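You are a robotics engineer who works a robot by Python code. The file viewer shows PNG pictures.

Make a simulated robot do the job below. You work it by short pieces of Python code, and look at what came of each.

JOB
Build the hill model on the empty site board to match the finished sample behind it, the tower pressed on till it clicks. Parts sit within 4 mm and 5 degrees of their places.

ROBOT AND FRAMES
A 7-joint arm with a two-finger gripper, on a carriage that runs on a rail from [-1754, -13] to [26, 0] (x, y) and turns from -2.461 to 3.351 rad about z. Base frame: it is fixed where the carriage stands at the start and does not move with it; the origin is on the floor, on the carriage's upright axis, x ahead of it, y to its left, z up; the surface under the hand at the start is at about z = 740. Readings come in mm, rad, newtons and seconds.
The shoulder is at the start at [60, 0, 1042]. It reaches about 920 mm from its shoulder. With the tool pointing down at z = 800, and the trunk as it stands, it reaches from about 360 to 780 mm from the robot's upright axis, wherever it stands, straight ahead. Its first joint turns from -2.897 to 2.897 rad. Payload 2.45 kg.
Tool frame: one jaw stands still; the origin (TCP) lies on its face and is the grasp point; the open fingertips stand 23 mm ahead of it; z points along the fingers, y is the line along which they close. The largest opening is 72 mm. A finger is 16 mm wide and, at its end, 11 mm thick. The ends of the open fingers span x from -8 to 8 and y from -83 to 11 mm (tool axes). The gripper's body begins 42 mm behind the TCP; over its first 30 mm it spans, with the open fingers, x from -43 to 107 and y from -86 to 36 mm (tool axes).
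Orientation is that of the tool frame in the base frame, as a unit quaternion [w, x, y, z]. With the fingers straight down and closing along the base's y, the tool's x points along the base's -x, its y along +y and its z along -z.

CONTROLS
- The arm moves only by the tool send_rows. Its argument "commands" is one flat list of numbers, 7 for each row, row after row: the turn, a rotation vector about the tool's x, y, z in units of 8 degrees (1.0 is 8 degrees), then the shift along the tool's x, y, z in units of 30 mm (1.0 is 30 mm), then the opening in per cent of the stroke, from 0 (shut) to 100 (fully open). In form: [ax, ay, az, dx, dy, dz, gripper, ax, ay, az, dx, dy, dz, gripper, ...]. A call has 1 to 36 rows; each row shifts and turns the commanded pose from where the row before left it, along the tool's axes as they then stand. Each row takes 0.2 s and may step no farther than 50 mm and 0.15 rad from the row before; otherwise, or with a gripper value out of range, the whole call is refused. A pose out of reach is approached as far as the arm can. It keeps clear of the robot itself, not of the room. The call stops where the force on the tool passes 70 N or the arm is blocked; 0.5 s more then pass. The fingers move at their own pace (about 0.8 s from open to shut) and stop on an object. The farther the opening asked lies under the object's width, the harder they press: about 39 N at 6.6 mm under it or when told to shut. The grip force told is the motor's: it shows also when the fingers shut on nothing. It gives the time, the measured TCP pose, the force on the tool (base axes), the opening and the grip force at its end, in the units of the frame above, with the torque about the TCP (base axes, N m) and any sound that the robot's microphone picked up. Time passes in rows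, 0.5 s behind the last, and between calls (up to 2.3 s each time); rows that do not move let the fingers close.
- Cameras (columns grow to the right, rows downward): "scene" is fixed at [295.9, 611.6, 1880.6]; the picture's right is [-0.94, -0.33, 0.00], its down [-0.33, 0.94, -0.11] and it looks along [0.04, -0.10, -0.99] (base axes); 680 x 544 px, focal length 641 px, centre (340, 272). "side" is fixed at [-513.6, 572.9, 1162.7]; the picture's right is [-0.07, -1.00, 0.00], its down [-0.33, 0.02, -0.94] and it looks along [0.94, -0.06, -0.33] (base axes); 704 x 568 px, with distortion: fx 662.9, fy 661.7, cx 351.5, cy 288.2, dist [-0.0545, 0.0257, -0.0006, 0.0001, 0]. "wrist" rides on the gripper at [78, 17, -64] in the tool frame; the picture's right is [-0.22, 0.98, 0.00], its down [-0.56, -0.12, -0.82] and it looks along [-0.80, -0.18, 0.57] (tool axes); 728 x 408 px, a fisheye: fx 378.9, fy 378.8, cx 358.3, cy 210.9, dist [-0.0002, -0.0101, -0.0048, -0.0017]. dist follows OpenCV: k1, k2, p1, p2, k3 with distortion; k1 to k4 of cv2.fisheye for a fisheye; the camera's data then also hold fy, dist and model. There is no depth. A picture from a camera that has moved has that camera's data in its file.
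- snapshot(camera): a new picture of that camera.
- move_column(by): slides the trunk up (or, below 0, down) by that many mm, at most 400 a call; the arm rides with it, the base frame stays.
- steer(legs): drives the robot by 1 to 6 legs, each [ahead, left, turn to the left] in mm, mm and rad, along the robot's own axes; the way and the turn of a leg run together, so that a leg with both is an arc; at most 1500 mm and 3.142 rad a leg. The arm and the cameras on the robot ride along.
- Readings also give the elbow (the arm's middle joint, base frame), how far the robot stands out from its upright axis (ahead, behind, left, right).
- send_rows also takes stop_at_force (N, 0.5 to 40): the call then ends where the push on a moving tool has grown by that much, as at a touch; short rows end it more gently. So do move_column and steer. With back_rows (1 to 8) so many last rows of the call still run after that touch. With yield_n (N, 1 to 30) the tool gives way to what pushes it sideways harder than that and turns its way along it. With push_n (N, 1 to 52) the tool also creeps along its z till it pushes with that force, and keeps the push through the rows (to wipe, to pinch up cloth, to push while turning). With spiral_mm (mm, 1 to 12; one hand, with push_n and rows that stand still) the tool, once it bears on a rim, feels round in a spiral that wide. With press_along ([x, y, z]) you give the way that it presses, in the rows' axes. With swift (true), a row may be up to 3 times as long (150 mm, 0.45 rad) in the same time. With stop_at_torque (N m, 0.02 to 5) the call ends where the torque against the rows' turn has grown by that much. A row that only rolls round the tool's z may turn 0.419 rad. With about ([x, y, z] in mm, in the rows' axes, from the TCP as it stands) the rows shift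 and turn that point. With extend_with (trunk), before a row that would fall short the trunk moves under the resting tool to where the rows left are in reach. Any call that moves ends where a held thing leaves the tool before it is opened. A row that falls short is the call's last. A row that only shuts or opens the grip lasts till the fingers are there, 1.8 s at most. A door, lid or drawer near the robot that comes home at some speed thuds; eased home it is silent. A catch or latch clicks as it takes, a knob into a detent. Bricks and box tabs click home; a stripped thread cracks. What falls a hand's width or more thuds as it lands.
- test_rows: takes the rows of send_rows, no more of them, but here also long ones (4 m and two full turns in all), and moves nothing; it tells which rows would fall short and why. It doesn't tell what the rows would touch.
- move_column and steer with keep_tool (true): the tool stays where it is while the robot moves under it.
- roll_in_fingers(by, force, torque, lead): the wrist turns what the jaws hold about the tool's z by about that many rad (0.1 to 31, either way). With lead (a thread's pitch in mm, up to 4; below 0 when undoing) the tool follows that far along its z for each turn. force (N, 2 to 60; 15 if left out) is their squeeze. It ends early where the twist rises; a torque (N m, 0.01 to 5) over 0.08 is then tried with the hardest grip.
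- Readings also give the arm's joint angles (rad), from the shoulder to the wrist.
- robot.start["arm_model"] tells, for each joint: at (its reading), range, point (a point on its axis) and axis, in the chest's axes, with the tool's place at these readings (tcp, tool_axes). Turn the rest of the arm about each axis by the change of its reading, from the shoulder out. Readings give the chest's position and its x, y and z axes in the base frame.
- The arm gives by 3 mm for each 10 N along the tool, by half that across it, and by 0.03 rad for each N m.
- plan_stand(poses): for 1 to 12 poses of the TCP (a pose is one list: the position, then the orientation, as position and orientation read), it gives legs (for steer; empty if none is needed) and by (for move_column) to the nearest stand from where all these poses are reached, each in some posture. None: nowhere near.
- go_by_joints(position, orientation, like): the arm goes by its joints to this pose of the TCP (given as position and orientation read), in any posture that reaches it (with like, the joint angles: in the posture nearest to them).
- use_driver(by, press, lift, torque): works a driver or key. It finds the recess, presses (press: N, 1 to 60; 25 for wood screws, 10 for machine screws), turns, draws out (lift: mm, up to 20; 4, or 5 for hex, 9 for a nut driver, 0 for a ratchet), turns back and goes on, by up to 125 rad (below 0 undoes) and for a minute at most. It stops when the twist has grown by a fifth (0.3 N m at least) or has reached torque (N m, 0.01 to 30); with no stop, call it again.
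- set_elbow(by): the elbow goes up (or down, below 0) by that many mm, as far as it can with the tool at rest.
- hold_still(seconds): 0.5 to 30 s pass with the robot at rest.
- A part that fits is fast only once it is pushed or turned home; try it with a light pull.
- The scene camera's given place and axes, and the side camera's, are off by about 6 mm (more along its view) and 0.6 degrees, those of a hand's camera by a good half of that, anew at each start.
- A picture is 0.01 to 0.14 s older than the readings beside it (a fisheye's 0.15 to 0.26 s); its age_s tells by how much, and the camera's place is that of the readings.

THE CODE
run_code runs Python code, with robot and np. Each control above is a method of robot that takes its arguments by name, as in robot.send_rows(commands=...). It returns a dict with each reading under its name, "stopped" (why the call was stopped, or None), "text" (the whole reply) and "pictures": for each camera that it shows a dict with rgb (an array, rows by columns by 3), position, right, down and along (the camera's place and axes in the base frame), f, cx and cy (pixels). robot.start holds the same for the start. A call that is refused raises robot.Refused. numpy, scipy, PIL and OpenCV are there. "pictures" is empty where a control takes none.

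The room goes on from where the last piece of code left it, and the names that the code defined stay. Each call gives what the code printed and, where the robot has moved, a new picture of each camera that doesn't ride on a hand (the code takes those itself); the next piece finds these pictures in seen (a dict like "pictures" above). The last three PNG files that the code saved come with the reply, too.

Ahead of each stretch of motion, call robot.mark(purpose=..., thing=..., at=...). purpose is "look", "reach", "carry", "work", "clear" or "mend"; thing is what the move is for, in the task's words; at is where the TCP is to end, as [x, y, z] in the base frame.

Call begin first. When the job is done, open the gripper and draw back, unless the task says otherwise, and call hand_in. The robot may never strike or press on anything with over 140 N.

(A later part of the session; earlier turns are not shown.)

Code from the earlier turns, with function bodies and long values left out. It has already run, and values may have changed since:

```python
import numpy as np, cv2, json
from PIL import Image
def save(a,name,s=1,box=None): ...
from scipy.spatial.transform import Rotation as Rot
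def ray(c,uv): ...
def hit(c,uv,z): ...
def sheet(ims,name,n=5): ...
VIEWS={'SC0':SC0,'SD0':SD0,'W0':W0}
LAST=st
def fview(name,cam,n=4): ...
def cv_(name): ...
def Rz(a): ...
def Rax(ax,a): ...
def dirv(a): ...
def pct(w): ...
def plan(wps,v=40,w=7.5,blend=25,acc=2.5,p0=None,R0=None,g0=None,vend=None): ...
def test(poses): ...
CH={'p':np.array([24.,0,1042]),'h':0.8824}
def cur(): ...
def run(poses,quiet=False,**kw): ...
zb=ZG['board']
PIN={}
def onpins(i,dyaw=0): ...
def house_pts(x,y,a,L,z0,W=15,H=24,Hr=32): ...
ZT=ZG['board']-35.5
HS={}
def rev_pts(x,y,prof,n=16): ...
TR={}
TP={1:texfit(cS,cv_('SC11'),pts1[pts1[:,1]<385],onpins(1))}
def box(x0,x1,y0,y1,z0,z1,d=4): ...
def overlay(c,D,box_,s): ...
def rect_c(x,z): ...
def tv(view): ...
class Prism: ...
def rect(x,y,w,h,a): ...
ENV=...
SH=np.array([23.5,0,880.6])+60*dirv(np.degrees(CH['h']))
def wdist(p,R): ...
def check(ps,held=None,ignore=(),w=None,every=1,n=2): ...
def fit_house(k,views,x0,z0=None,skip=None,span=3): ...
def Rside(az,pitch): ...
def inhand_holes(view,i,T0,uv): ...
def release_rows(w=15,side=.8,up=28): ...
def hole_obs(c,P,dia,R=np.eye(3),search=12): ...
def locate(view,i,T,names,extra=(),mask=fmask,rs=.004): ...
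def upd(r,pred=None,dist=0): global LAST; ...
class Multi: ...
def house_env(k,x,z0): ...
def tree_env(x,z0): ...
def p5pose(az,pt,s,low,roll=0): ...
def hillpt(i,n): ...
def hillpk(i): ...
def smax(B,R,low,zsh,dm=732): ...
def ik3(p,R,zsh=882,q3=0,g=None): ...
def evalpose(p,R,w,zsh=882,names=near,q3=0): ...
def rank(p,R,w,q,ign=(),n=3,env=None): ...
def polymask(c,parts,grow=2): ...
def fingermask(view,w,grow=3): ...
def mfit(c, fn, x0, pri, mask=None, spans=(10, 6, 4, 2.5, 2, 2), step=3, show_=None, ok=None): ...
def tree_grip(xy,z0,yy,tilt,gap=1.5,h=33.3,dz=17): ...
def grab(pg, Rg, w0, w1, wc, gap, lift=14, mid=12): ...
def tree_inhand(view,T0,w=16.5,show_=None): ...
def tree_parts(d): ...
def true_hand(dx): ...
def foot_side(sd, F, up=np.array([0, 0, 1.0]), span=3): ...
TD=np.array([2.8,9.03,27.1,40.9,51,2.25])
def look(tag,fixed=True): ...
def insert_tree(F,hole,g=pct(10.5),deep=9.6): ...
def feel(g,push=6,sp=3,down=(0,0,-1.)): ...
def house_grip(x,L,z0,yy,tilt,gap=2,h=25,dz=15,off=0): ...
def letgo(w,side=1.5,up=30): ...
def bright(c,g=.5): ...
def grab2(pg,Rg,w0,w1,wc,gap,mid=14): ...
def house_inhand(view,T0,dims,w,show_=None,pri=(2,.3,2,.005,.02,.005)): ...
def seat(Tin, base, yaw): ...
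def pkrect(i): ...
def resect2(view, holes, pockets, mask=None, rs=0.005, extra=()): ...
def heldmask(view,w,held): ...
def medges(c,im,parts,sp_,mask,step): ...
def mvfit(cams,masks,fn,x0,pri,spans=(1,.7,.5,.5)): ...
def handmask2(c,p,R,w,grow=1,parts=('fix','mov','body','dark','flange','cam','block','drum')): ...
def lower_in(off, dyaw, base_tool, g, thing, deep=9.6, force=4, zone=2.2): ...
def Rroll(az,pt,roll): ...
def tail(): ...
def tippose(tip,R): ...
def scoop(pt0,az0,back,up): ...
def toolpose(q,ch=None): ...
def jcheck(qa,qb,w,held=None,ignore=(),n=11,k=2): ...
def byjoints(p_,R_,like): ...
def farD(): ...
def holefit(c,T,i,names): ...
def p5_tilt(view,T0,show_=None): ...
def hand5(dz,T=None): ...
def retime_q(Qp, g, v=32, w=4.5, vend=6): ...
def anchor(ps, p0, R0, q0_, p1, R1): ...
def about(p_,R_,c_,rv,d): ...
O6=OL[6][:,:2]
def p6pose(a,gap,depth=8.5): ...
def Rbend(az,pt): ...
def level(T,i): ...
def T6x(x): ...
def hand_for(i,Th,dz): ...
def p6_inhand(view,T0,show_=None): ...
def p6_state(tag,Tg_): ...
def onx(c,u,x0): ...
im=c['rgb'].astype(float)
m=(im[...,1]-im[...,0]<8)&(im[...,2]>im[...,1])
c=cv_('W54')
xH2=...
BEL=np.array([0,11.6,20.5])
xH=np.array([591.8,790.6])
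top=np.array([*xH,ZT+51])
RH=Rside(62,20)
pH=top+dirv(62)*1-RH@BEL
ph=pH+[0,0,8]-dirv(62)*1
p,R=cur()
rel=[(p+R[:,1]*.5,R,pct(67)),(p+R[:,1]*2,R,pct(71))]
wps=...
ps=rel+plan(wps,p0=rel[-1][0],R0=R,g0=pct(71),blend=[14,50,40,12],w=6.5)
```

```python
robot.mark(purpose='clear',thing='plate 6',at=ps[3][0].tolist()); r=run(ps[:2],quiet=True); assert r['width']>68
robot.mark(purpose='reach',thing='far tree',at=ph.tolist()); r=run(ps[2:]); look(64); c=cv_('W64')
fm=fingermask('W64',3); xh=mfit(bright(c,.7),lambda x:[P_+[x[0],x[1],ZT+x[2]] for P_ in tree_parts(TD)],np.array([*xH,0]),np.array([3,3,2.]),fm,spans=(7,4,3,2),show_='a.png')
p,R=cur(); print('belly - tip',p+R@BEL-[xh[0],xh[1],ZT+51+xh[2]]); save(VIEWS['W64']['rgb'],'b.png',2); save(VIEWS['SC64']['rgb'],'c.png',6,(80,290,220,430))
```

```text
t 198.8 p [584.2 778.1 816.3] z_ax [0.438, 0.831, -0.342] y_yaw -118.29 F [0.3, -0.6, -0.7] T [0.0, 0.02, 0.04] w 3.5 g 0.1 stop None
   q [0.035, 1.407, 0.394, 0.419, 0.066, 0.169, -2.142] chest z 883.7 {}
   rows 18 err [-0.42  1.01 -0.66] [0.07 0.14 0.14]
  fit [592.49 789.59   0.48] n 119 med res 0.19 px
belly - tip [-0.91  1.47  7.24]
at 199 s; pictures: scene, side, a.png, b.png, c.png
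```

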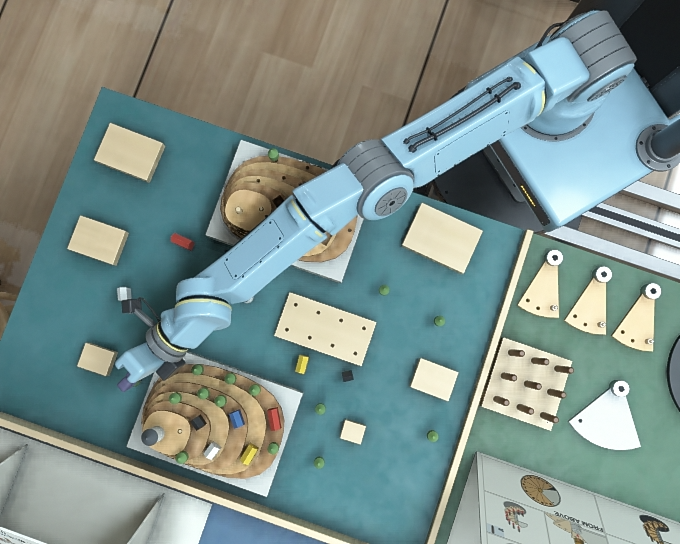

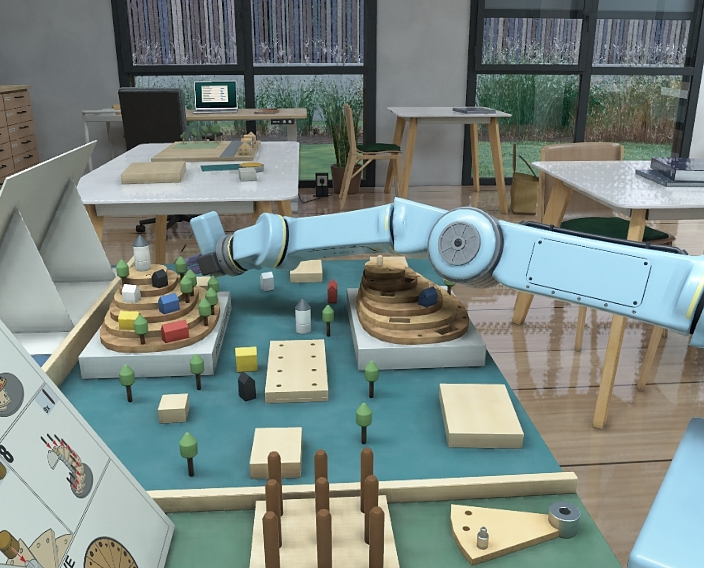

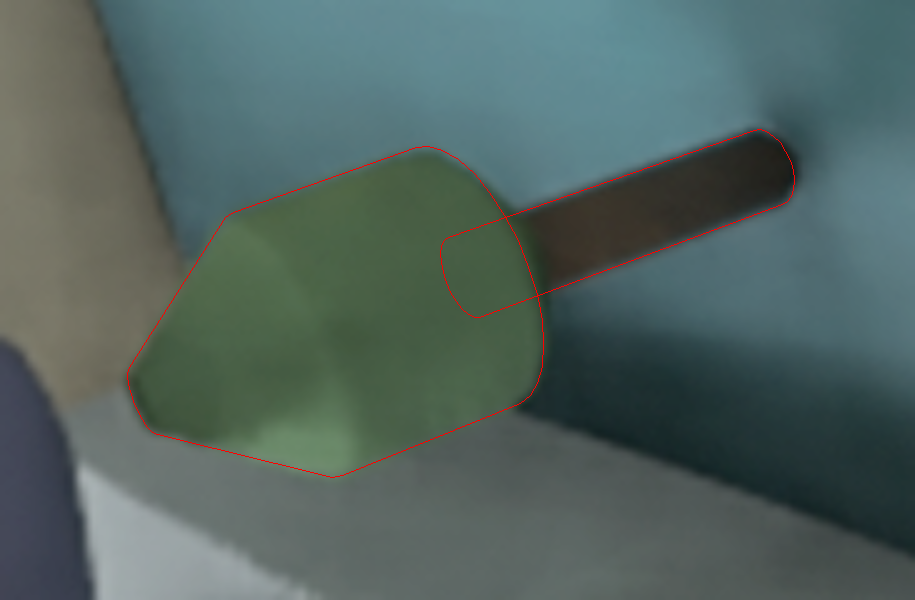

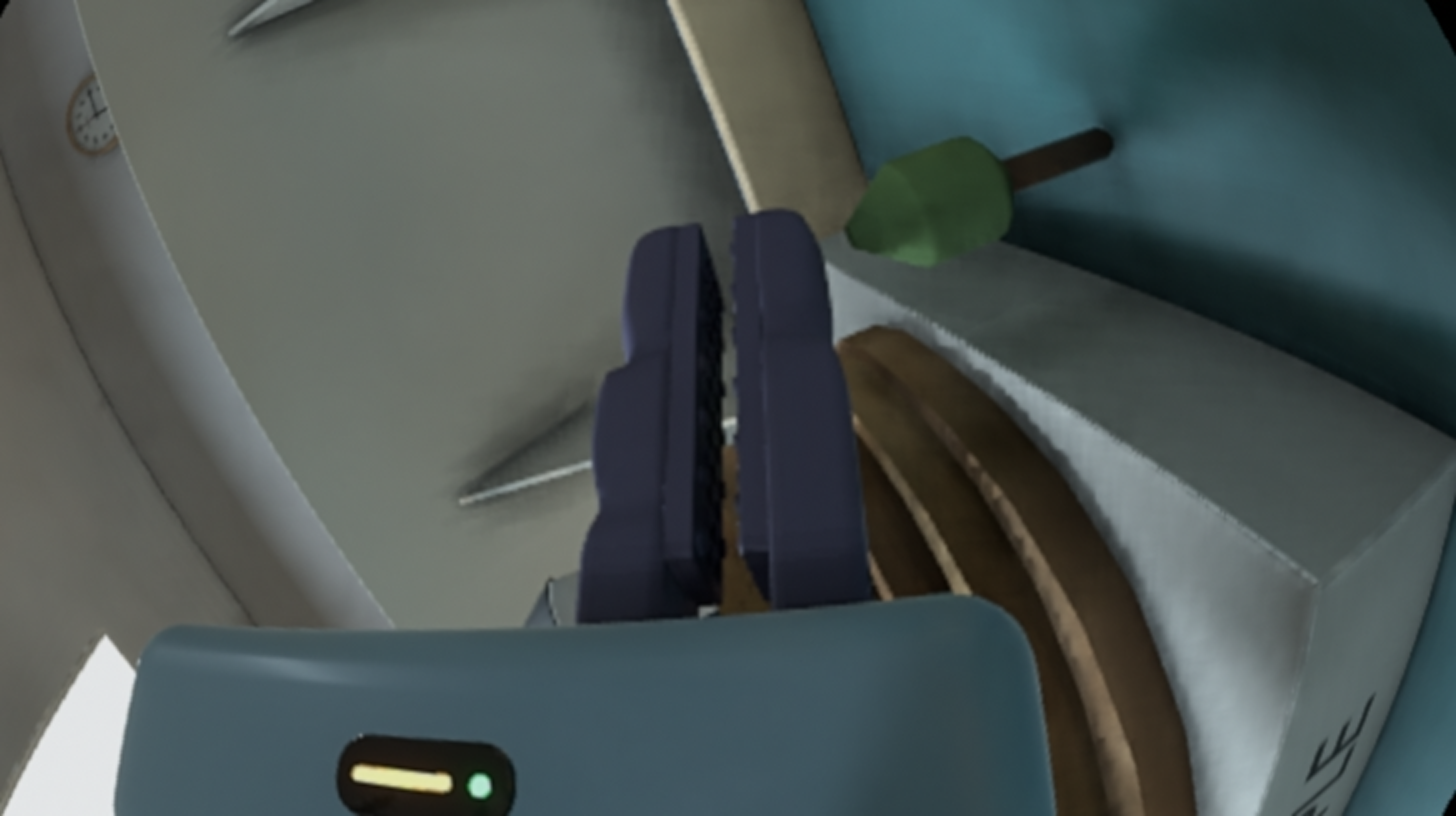

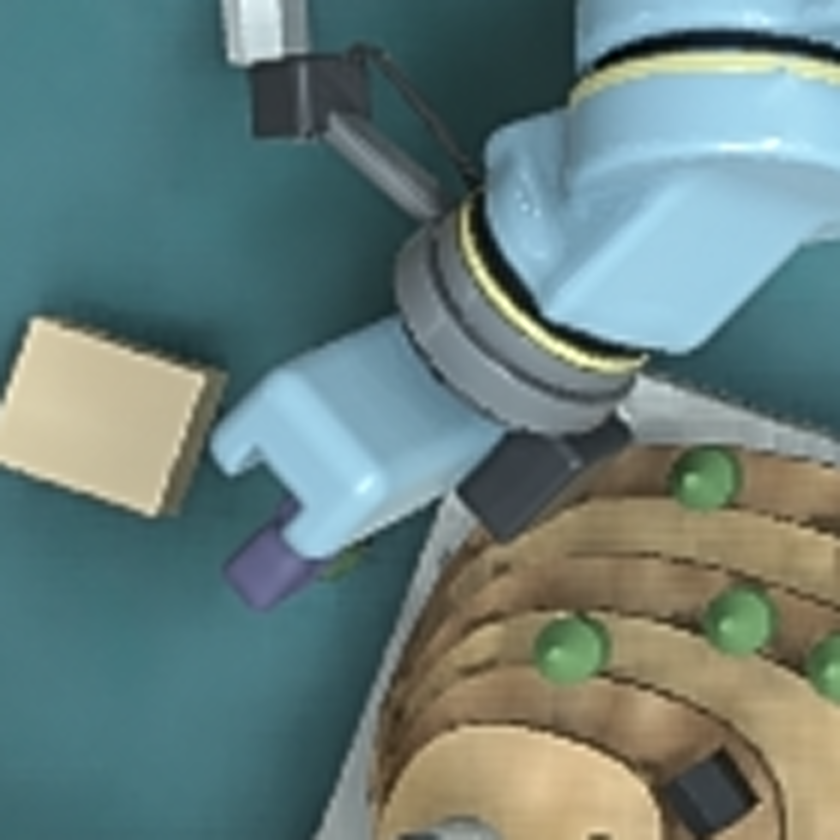

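```python
p,R=cur(); adv=dirv(62)*1.8+dirv(-28)*.5; s=dirv(-80); g=pct(4)
ps=[(p+adv*a+s*b+[0,0,z_],R,g) for a,b,z_ in((.6,0,-2.5),(1,0,-5),(1,0,-6.7),(1,.3,-7.9),(1,1.5,-8.6),(1,3.8,-8.8),(1,6.5,-8.8),(1,9.5,-8.3),(1,12.5,-6),(1,14,-4))]
print(max(wdist(a,b) for a,b,_ in ps)); robot.mark(purpose='work',thing='far tree',at=ps[-1][0].tolist()); r=run(ps); print(r['text'][:60]); robot.hold_still(seconds=1); look(65)
save(VIEWS['W65']['rgb'],'b.png',2); save(VIEWS['SC65']['rgb'],'c.png',6,(80,290,220,430))
```

```text
732.0255679365823
t 201.7 p [588.4 766.  813. ] z_ax [0.438, 0.831, -0.342] y_yaw -118.29 F [-0.6, 0.5, -0.3] T [0.03, 0.0, 0.03] w 3.5 g 0.1 stop None
   q [0.089, 1.36, 0.464, 0.56, 0.072, 0.079, -2.168] chest z 883.7 {}
   rows 10 err [0.25 0.9  0.33] [0.04 0.08 0.08]
time_s: 201.7
position: [588.4, 766.0, 813.0]
orientation: [
at 203 s; pictures: scene, side, b.png, c.png
```

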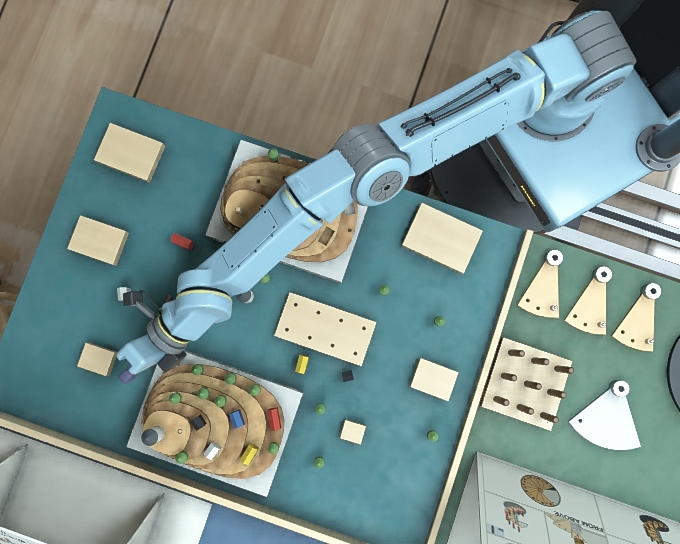

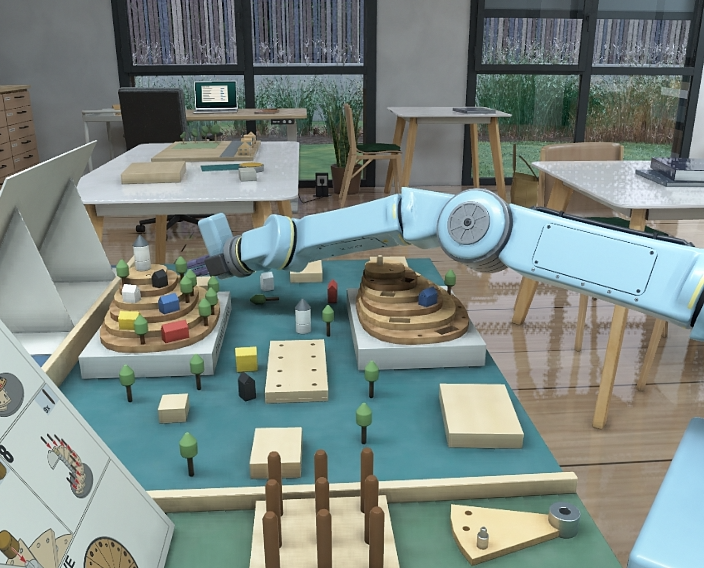

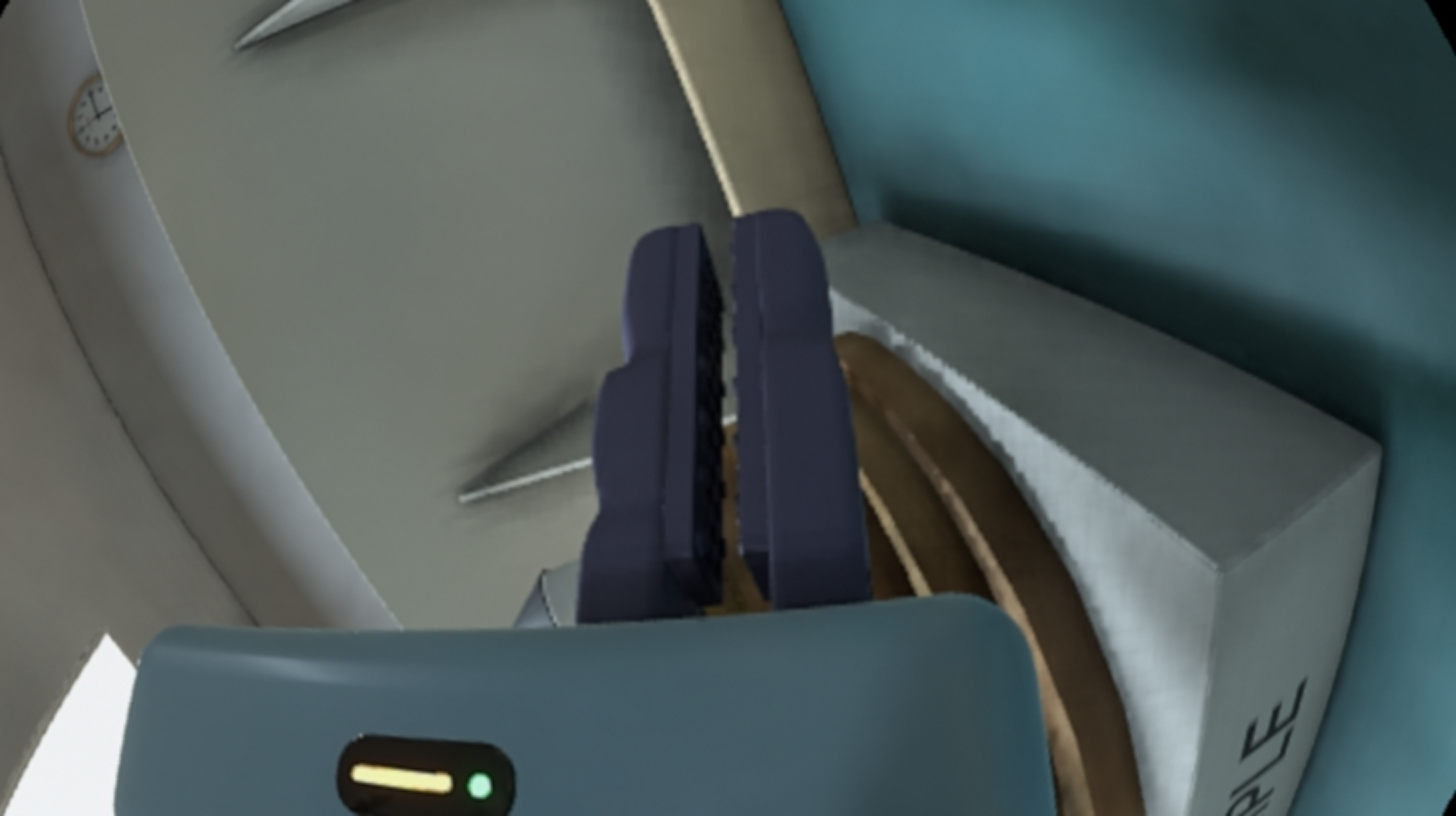

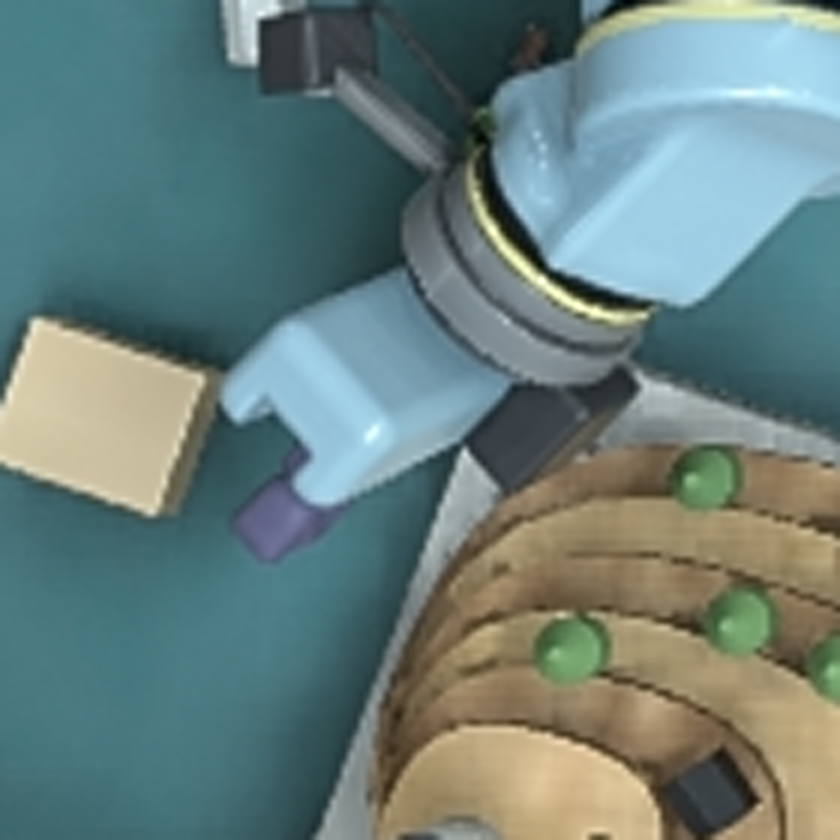

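```python
fview('SD66','side',16); fview('SC66','scene',8); sd=cv_('SD66'); sc=cv_('SC66')
def lying(x):
    # x: crown's middle (x,y), bearing of the trunk, its dip
    t=Rax(dirv(x[2]-90),-x[3])@dirv(x[2]); e1=dirv(x[2]+90); Rr=np.stack([e1,np.cross(-t,e1),-t],1); return Rr,np.array([x[0],x[1],ZT+9.03+x[4]])+t*34
print(hit(sd,[258,299.5],749),hit(sd,[278,298],749),hit(sc,[168.8,295.5],749),hit(sc,[160.5,311],749))
sheet([cv2.resize(sd['rgb'][275:320,240:295],None,fx=12,fy=12,interpolation=cv2.INTER_CUBIC),cv2.resize(sc['rgb'][280:325,140:195],None,fx=12,fy=12,interpolation=cv2.INTER_CUBIC)],'a.png',2)
for k in('white','red'): fit_house(k,['SD66'],HS[k][:3])
```

```text
[[591.71 669.54 749.  ]] [[597.08 634.46 749.  ]] [[595.31 634.98 749.  ]] [[599.17 665.3  749.  ]]
white [672.02 658.59 -57.28] r 924.3
red [607.69 537.58  -4.89] r 793.9
at 203 s; pictures: a.png
```

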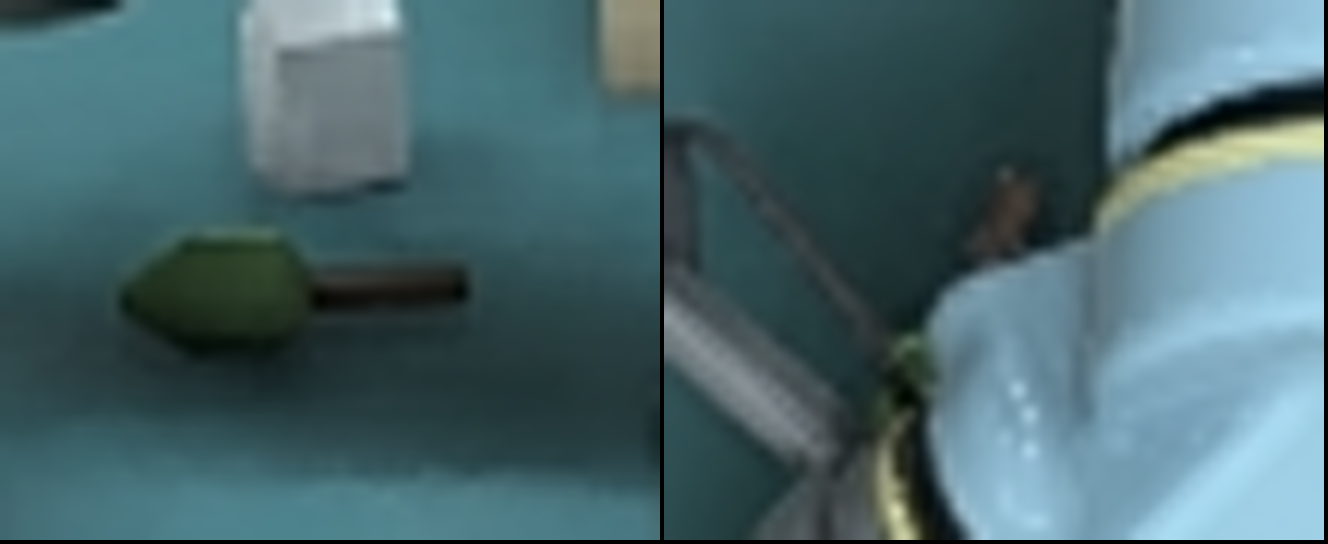

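```python
ENV['tH']=Multi([Prism(rect(592,671,28,18,96),ZT,ZT+18),Prism(rect(594.5,647,28,6,96),ZT,ZT+12)])
xw=mvfit([cv_('SC61'),cv_('SD61')],[None,None],lambda x:[house_pts(*x,20.5,ZT,15.1,25.3,34.5)],np.array(HS['white'][:3]),np.array([3,3,6.])); print(HS['white'])
LW=20.5; yyw=360+xw[2]
for tilt in(42,45,48):
    pg,Rg=house_grip(xw,LW,ZT,yyw,-tilt,2.5,27,off=-1); q,e=ik3(pg,Rg,CH['p'][2],0,g=[0,1.3,0,.5,-.8,.6,-2.6]); print(tilt,'d %.0f'%wdist(pg,Rg),q.round(2),e,rank(pg,Rg,30,q,('white',),3))
    c4,n4=hillpk(4); p_,R_=house_grip(c4,LW,zb+30,n4+270,-tilt,0,27,off=-1); q,e=ik3(p_,R_,CH['p'][2],0,g=[-.2,.5,0,1.8,-1.5,1.2,-1.5]); print('   place',q.round(2),e,rank(p_,R_,27,q,('white',),4))
pg,Rg=house_grip(xw,LW,ZT,yyw,-45,2.5,27,off=-1); ph=pg-Rg[:,2]*25
ps=plan([([605,725,842],Rroll(54,30,-18),pct(14)),(ph-Rg[:,2]*22+[0,0,12],Rg,pct(30)),(ph,Rg,pct(30),12)],blend=[30,14]); print(len(ps)); check(ps,every=2,n=2); print(test(ps+[(pg,Rg,pct(30))]))
```

```text
mv [669.77 658.38 -62.18] [(40, 0.18), (47, 0.16)]
[669.75 658.11 -63.34  20.    15.    25.    35.  ]
42 d 734 [ 0.05  1.42  0.    0.25 -0.56  0.92 -2.9 ] 3.954170255756689e-05 [(15.0, 'fix', 'table'), (15.0, 'mov', 'table'), (22.3, 'fix', 'b3')]
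   place [-0.21  0.6   0.    1.82 -1.3   1.03 -1.27] 5.8284061070648104e-08 [(5.0, 'fix', 'h4'), (5.0, 'mov', 'h4'), (5.4, 'mov', 'h5'), (7.4, 'fix', 'h5')]
45 d 727 [ 0.05  1.32  0.    0.5  -0.61  0.71 -2.72] 1.2260947512369684e-05 [(15.0, 'fix', 'table'), (15.0, 'mov', 'table'), (22.3, 'fix', 'b3')]
   place [-0.22  0.61  0.    1.83 -1.37  1.07 -1.22] 3.613110999409002e-08 [(5.0, 'fix', 'h4'), (5.0, 'mov', 'h4'), (5.5, 'mov', 'h5'), (7.7, 'fix', 'h5')]
48 d 720 [ 0.05  1.28  0.    0.61 -0.7   0.59 -2.57] 8.645264651685874e-06 [(15.0, 'fix', 'table'), (15.0, 'mov', 'table'), (22.0, 'fix', 'b3')]
   place [-0.24  0.62  0.    1.84 -1.44  1.11 -1.18] 8.664102545532137e-08 [(5.0, 'fix', 'h4'), (5.0, 'mov', 'h4'), (5.7, 'mov', 'h5'), (7.9, 'fix', 'h5')]
16
0 [590. 761. 816.] d 721 [ 0.08  1.33  0.4   0.59  0.08  0.09 -2.15  0.  ] [(21.8, 'dark', 'sp1t1'), (24.4, 'dark', 's2')]
2 [601. 736. 834.] d 716 [ 0.04  1.23  0.15  0.67  0.05  0.19 -2.1   0.  ] [(42.5, 'dark', 'sp1t1')]
4 [610. 710. 839.] d 712 [ 0.02  1.18  0.04  0.71 -0.06  0.32 -2.2   0.  ] []
6 [617. 688. 834.] d 709 [ 0.02  1.15 -0.    0.74 -0.17  0.41 -2.34  0.  ] []
8 [624. 665. 830.] d 706 [ 0.01  1.13 -0.06  0.77 -0.27  0.49 -2.48  0.  ] [(40.2, 'fix', 'white')]
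10 [631. 642. 825.] d 702 [-0.01  1.11 -0.12  0.81 -0.38  0.54 -2.6   0.  ] [(40.1, 'fix', 'white'), (43.4, 'mov', 'white')]
12 [637. 629. 819.] d 701 [-0.02  1.12 -0.16  0.83 -0.44  0.56 -2.67  0.  ] [(36.4, 'fix', 'white'), (37.2, 'mov', 'white')]
14 [646. 633. 801.] d 708 [-0.01  1.17 -0.15  0.75 -0.44  0.58 -2.68  0.  ] [(17.5, 'fix', 'white'), (18.0, 'mov', 'white')]
15 [650. 635. 795.] d 711 [-0.    1.2  -0.15  0.72 -0.44  0.59 -2.69  0.  ] [(10.0, 'fix', 'white'), (10.6, 'mov', 'white')]
every row is in reach
at 203 s; pictures: scene, side
```

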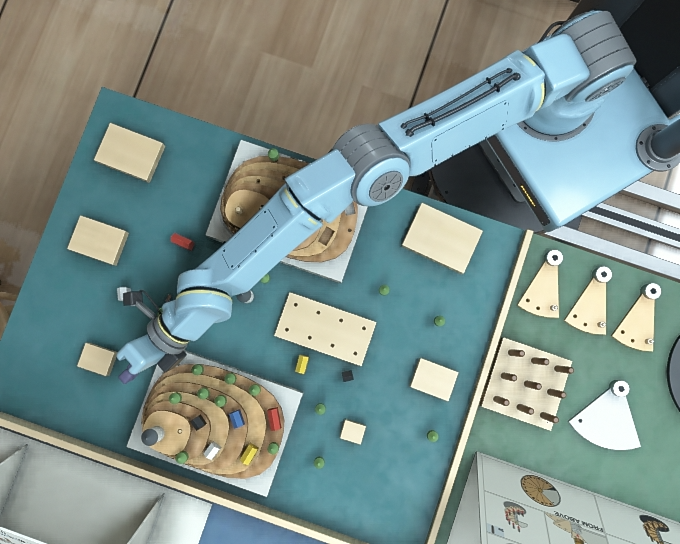

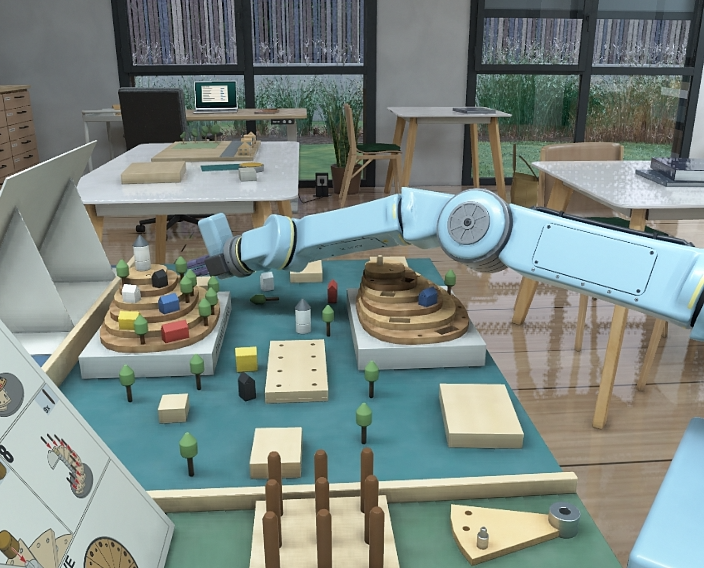

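```python
ph=pg-Rg[:,2]*22
ps=plan([([605,725,838],Rroll(54,30,-18),pct(14)),(ph-Rg[:,2]*14+[0,0,14],Rg,pct(30)),(ph,Rg,pct(30),12)],blend=[30,12])
robot.mark(purpose='reach',thing='white house',at=ph.tolist()); r=run(ps); look(67); c=cv_('W67'); fm=fingermask('W67',30)
x=mfit(c,lambda x:[house_pts(*x[:3],x[4],ZT+x[3],*x[5:])],np.array([*xw,0,20.5,15.1,25.3,34.5]),np.array([5,5,5,1,.7,.3,.3,.3]),fm,spans=(8,5,3,2,2),show_='a.png'); xW=x.copy(); save(VIEWS['W67']['rgb'],'b.png',2)
```

```text
t 206.9 p [651.2 636.1 792.4] z_ax [0.625, 0.328, -0.708] y_yaw -62.23 F [0.1, -0.4, -0.9] T [-0.02, -0.02, -0.03] w 30.1 g 0.0 stop None
   q [-0.01, 1.215, -0.183, 0.698, -0.391, 0.597, -2.721] chest z 883.7 {}
   rows 15 err [-0.25  0.57 -0.1 ] [-0.11  0.03 -0.06]
  fit [669.35 659.11 -63.65  -0.2   21.48  14.94  25.45  34.26] n 59 med res 0.23 px
at 207 s; pictures: scene, side, a.png, b.png
```

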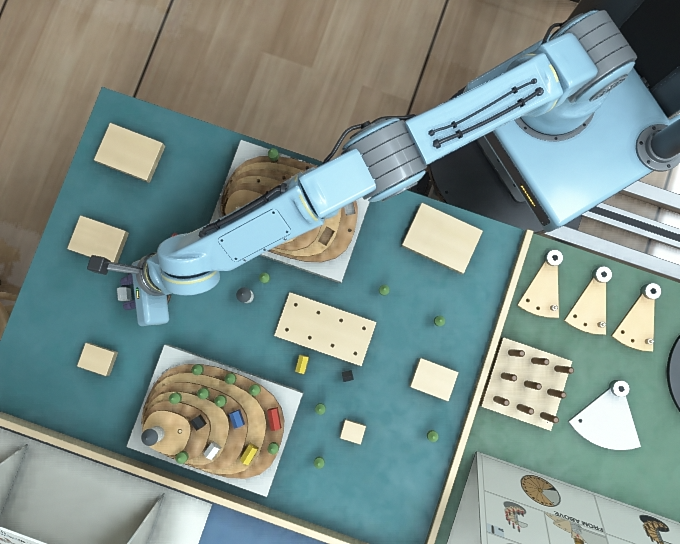

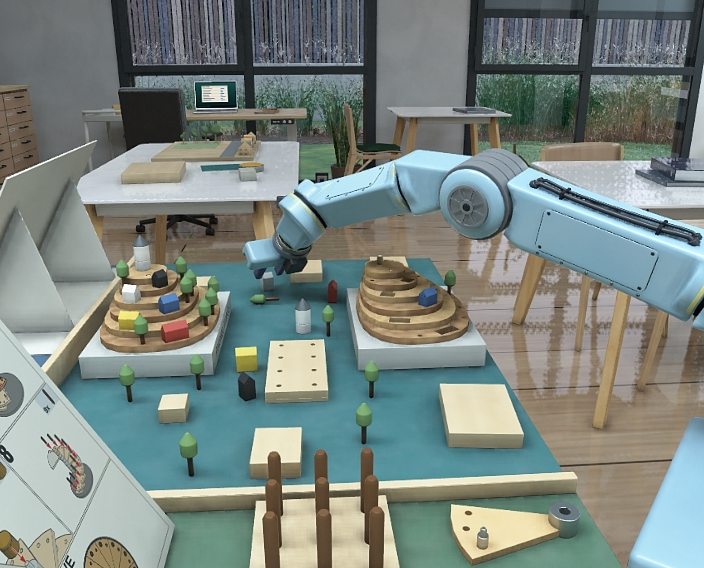

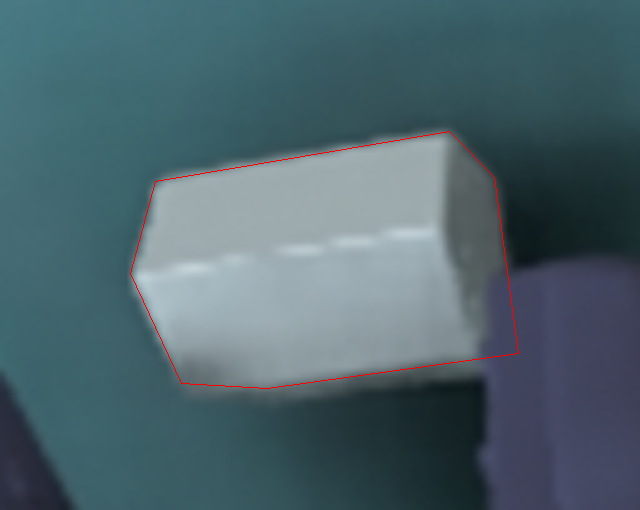

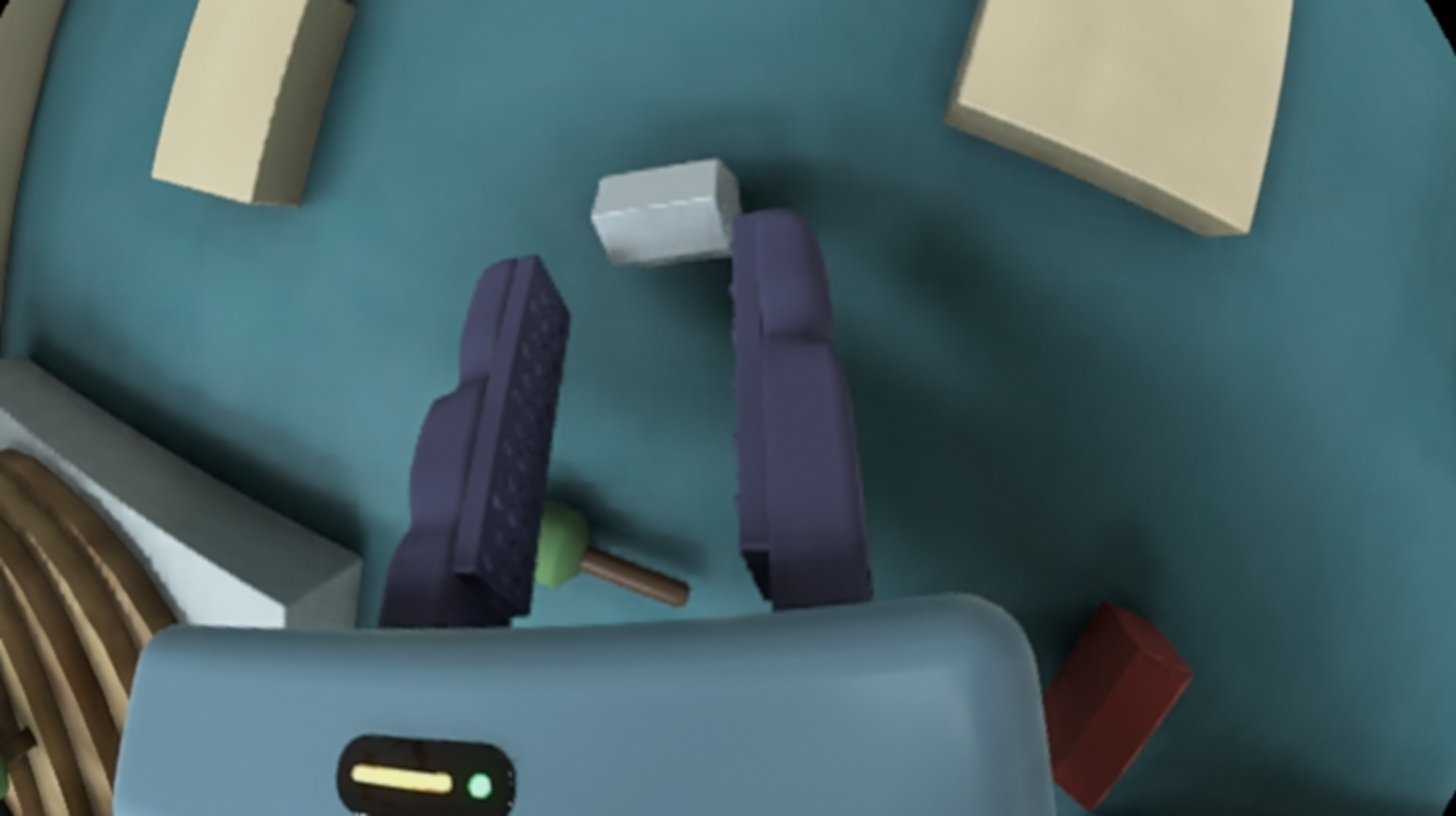

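```python
LW=21.1; yyw=360-62.8; xW[2]=-62.8
pg,Rg=house_grip(xW,LW,ZT,yyw,-45,1.8,26.5,off=-1); print(wdist(pg,Rg),(pg-cur()[0])@Rg)
ps,pc=grab2(pg,Rg,30,26.7,12.5,1.8,mid=17)
robot.mark(purpose='reach',thing='white house',at=pc.tolist()); r=run(ps); look(68,False); assert 19<r['width']<22
TW0=(Rg.T@Rz(yyw),(np.array([*xW[:2],ZT])-pg)@Rg+[0,1.8,0]); dW=np.array([r['width']+.9,15,25.3,34.3]); wW=r['width']
def house_inhand(view,T0,dims,w,show_=None,pri=(1.5,.3,1.,.003,.005,.003),gam=1):
    c=bright(tv(view),gam); HP=house_pts(0,0,0,dims[0],0,*dims[1:])
    def TT(x): Q=Rot.from_rotvec(x[3:]).as_matrix(); m=T0[0]@[0,0,25]+T0[1]; return Q@T0[0],Q@(T0[1]-m)+m+x[:3]
    fm=polymask(c,[box(-8,8,1,14,-42,23,8),box(-8,8,-w-13,-w,-42,23,8)],4)
    x=mfit(c,lambda x:[HP@TT(x)[0].T+TT(x)[1]],np.zeros(6),np.array(pri),fm,spans=(6,4,2,2),show_=show_); T=TT(x); print('  base in tool',T[1],'was',T0[1]); return T
TW1=house_inhand('W68',TW0,dW,wW,'a.png')
c4,n4=hillpk(4); pt,Rt=seat(TW1,c4+[0,0,5],n4+270); heldH=box(-10.6,10.6,-7.6,7.6,0,34,3)@TW1[0].T+TW1[1]; p,R=cur(); g=pct(12.5)
ps=plan([(p+[-14,-8,40],R,g,22),([520,575,875],Rz(-15)@R,g),(pt+[-3,22,34],Rt,g),(pt+[-1,1,18],Rt,g,20),(pt,Rt,g,12)],blend=[20,50,14,8])
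check(ps,heldH,('white',),w=wW,every=2)
```

```text
727.7990593152767 [-0.46 -1.36 22.21]
t 209.6 p [663.  643.6 778.1] z_ax [0.632, 0.319, -0.707] y_yaw -62.86 F [-0.4, 1.0, -0.2] T [0.02, -0.01, -0.03] w 19.9 g 38.0 stop None
   q [0.009, 1.333, -0.178, 0.471, -0.405, 0.719, -2.775] chest z 883.7 {}
   rows 7 err [-0.75 -1.66  1.65] [-0.31 -0.19 -0.06]
  fit [ 4.72 -0.02 -5.47  0.    0.   -0.  ] n 32 med res 0.15 px
  base in tool [-13.02  -9.46  28.27] was [-17.74  -9.45  33.74]
0 [660. 643. 787.] d 724 [ 0.    1.29 -0.18  0.55 -0.4   0.69 -2.76  0.  ] [(18.2, 'held', 'table'), (25.5, 'fix', 'table')]
2 [640. 632. 820.] d 707 [-0.04  1.14 -0.21  0.77 -0.4   0.61 -2.68  0.  ] []
4 [581. 604. 848.] d 658 [-0.22  0.96 -0.39  1.14 -0.42  0.51 -2.41  0.  ] []
6 [520. 572. 871.] d 613 [-0.43  0.84 -0.58  1.39 -0.44  0.52 -2.2   0.  ] []
8 [466. 528. 879.] d 574 [-0.64  0.8  -0.77  1.57 -0.46  0.62 -2.    0.  ] [(37.8, 'fix', 'h6'), (40.4, 'fix', 'h5')]
10 [416. 485. 883.] d 542 [-0.81  0.77 -0.91  1.71 -0.47  0.77 -1.85  0.  ] [(29.5, 'held', 'h5'), (37.7, 'fix', 'h5')]
12 [408. 458. 868.] d 517 [-0.85  0.77 -0.94  1.81 -0.46  0.71 -1.78  0.  ] [(13.6, 'held', 'h5'), (23.0, 'held', 'h4')]
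14 [410. 455. 850.] d 511 [-0.84  0.8  -0.93  1.83 -0.45  0.66 -1.75  0.  ] [(1.9, 'held', 'h5'), (5.0, 'held', 'h4')]
at 210 s; pictures: scene, side, a.png
```

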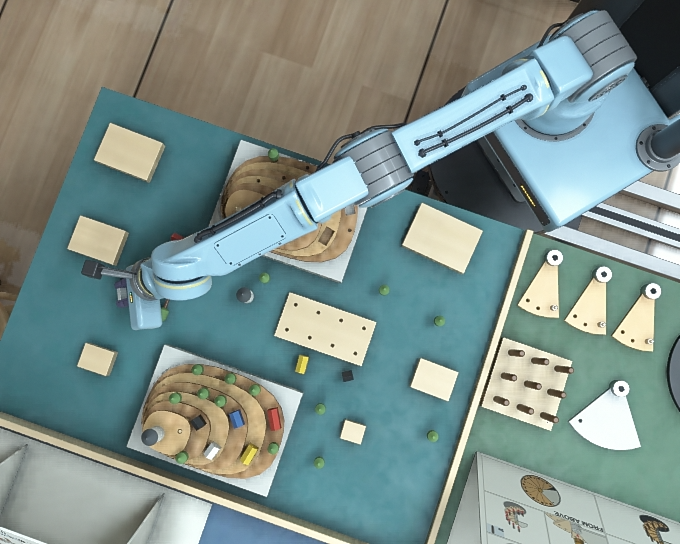

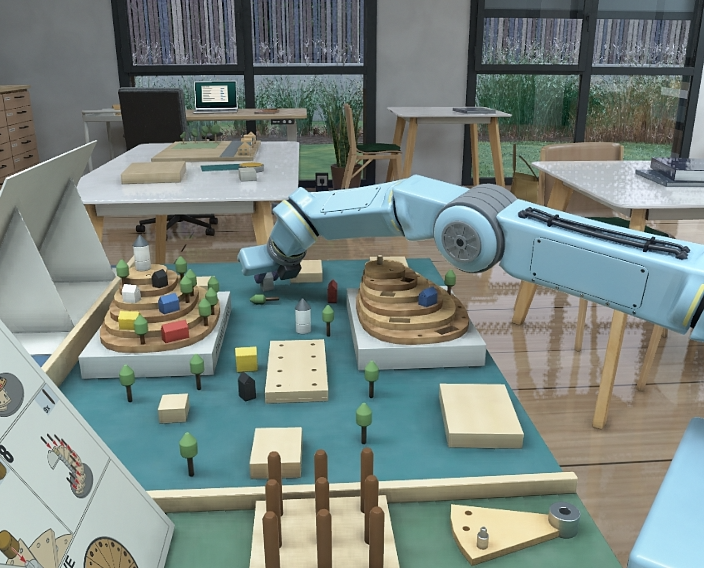

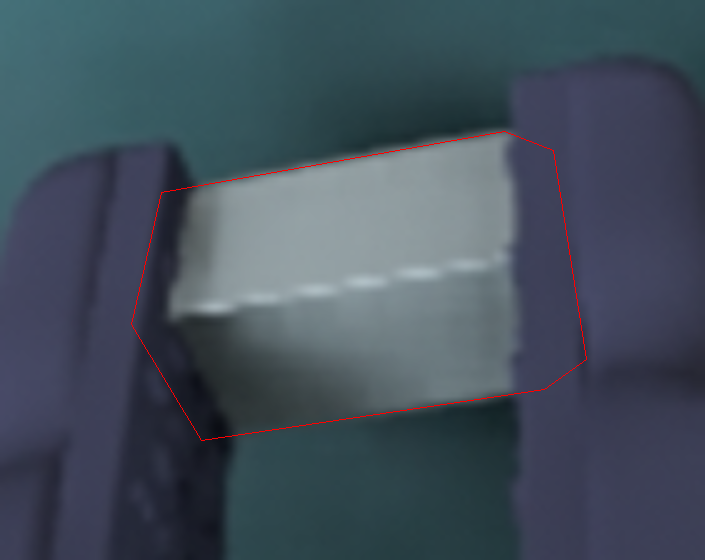

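```python
def house_inhand2(view,T0,dims,w,dz=0,show_=None,gam=1):
    # the height is known from the table: only the place across the ridge and the width are fitted
    c=bright(tv(view),gam); fm=polymask(c,[box(-8,8,1,14,-42,23,8),box(-8,8,-w-13,-w,-42,23,8)],4)
    TT=lambda x:(T0[0],T0[1]+T0[0]@[0,x[0],dz])
    x=mfit(c,lambda x:[house_pts(0,0,0,dims[0],0,x[1],*dims[2:])@TT(x)[0].T+TT(x)[1]],np.array([0,dims[1]]),np.array([3,1.]),fm,spans=(6,4,2,2),show_=show_); print('  base in tool',TT(x)[1]); return TT(x)
TW1=house_inhand2('W68',TW0,dW,wW,-.7)
pt,Rt=seat(TW1,c4+[0,0,6]-dirv(n4)*1.0,n4+270); heldH=box(-10.6,10.6,-7.6,7.6,0,34,3)@TW1[0].T+TW1[1]
ps=plan([(p+[-14,-8,40],R,g,22),([520,575,878],Rz(-15)@R,g),(pt+[-3,22,34],Rt,g),(pt+[-2,1,18],Rt,g,20),(pt,Rt,g,12)],blend=[20,50,14,8]); check(ps[-4:],heldH,('white',),w=wW)
robot.mark(purpose='carry',thing='white house',at=pt.tolist()); r=run(ps); look(69); ENV.pop('white')
def hillD():
    D={'p%d'%i:rect_c(*pkrect(i)) for i in range(1,6)}
    for k in((3,'t1'),(3,'t2'),(4,'t'),(5,'t'),(1,'t2'),(1,'t3'),(1,'t4')): D[k]=rev_pts(*hillpt(*k)[:2],[(3.15,hillpt(*k)[2])])
    D['S']=rev_pts(*PIN['pinS'][:2],[(3.75,835.5)]); return D
Image.fromarray(overlay(cv_('W69'),hillD(),np.array([100,0,660,320]),2.6)).save('a.png')
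```

```text
fit [-0.51 16.12] n 32 med res 0.17 px
  base in tool [-18.59  -9.45  33.87]
0 [406. 471. 887.] d 531 [-0.86  0.77 -0.97  1.75 -0.44  0.78 -1.86  0.  ] [(26.4, 'held', 'h5'), (34.7, 'held', 'h4')]
1 [407. 459. 877.] d 518 [-0.87  0.77 -0.97  1.8  -0.43  0.73 -1.83  0.  ] [(15.0, 'held', 'h5'), (23.9, 'held', 'h4')]
2 [408. 456. 866.] d 514 [-0.86  0.79 -0.97  1.82 -0.42  0.7  -1.81  0.  ] [(5.3, 'held', 'h5'), (13.7, 'held', 'h4')]
3 [409. 456. 859.] d 512 [-0.86  0.8  -0.96  1.82 -0.41  0.68 -1.8   0.  ] [(2.9, 'held', 'h5'), (6.0, 'held', 'h4')]
t 213.5 p [409.5 456.2 858.3] z_ax [0.673, -0.216, -0.707] y_yaw -107.79 F [0.6, 0.9, 0.2] T [0.04, 0.0, 0.0] w 19.9 g 38.3 stop None
   q [-0.853, 0.799, -0.958, 1.822, -0.41, 0.674, -1.796] chest z 884.2 {}
   rows 15 err [ 0.89  0.46 -0.36] [ 0.03  0.01 -0.16]
at 214 s; pictures: scene, side, a.png
```

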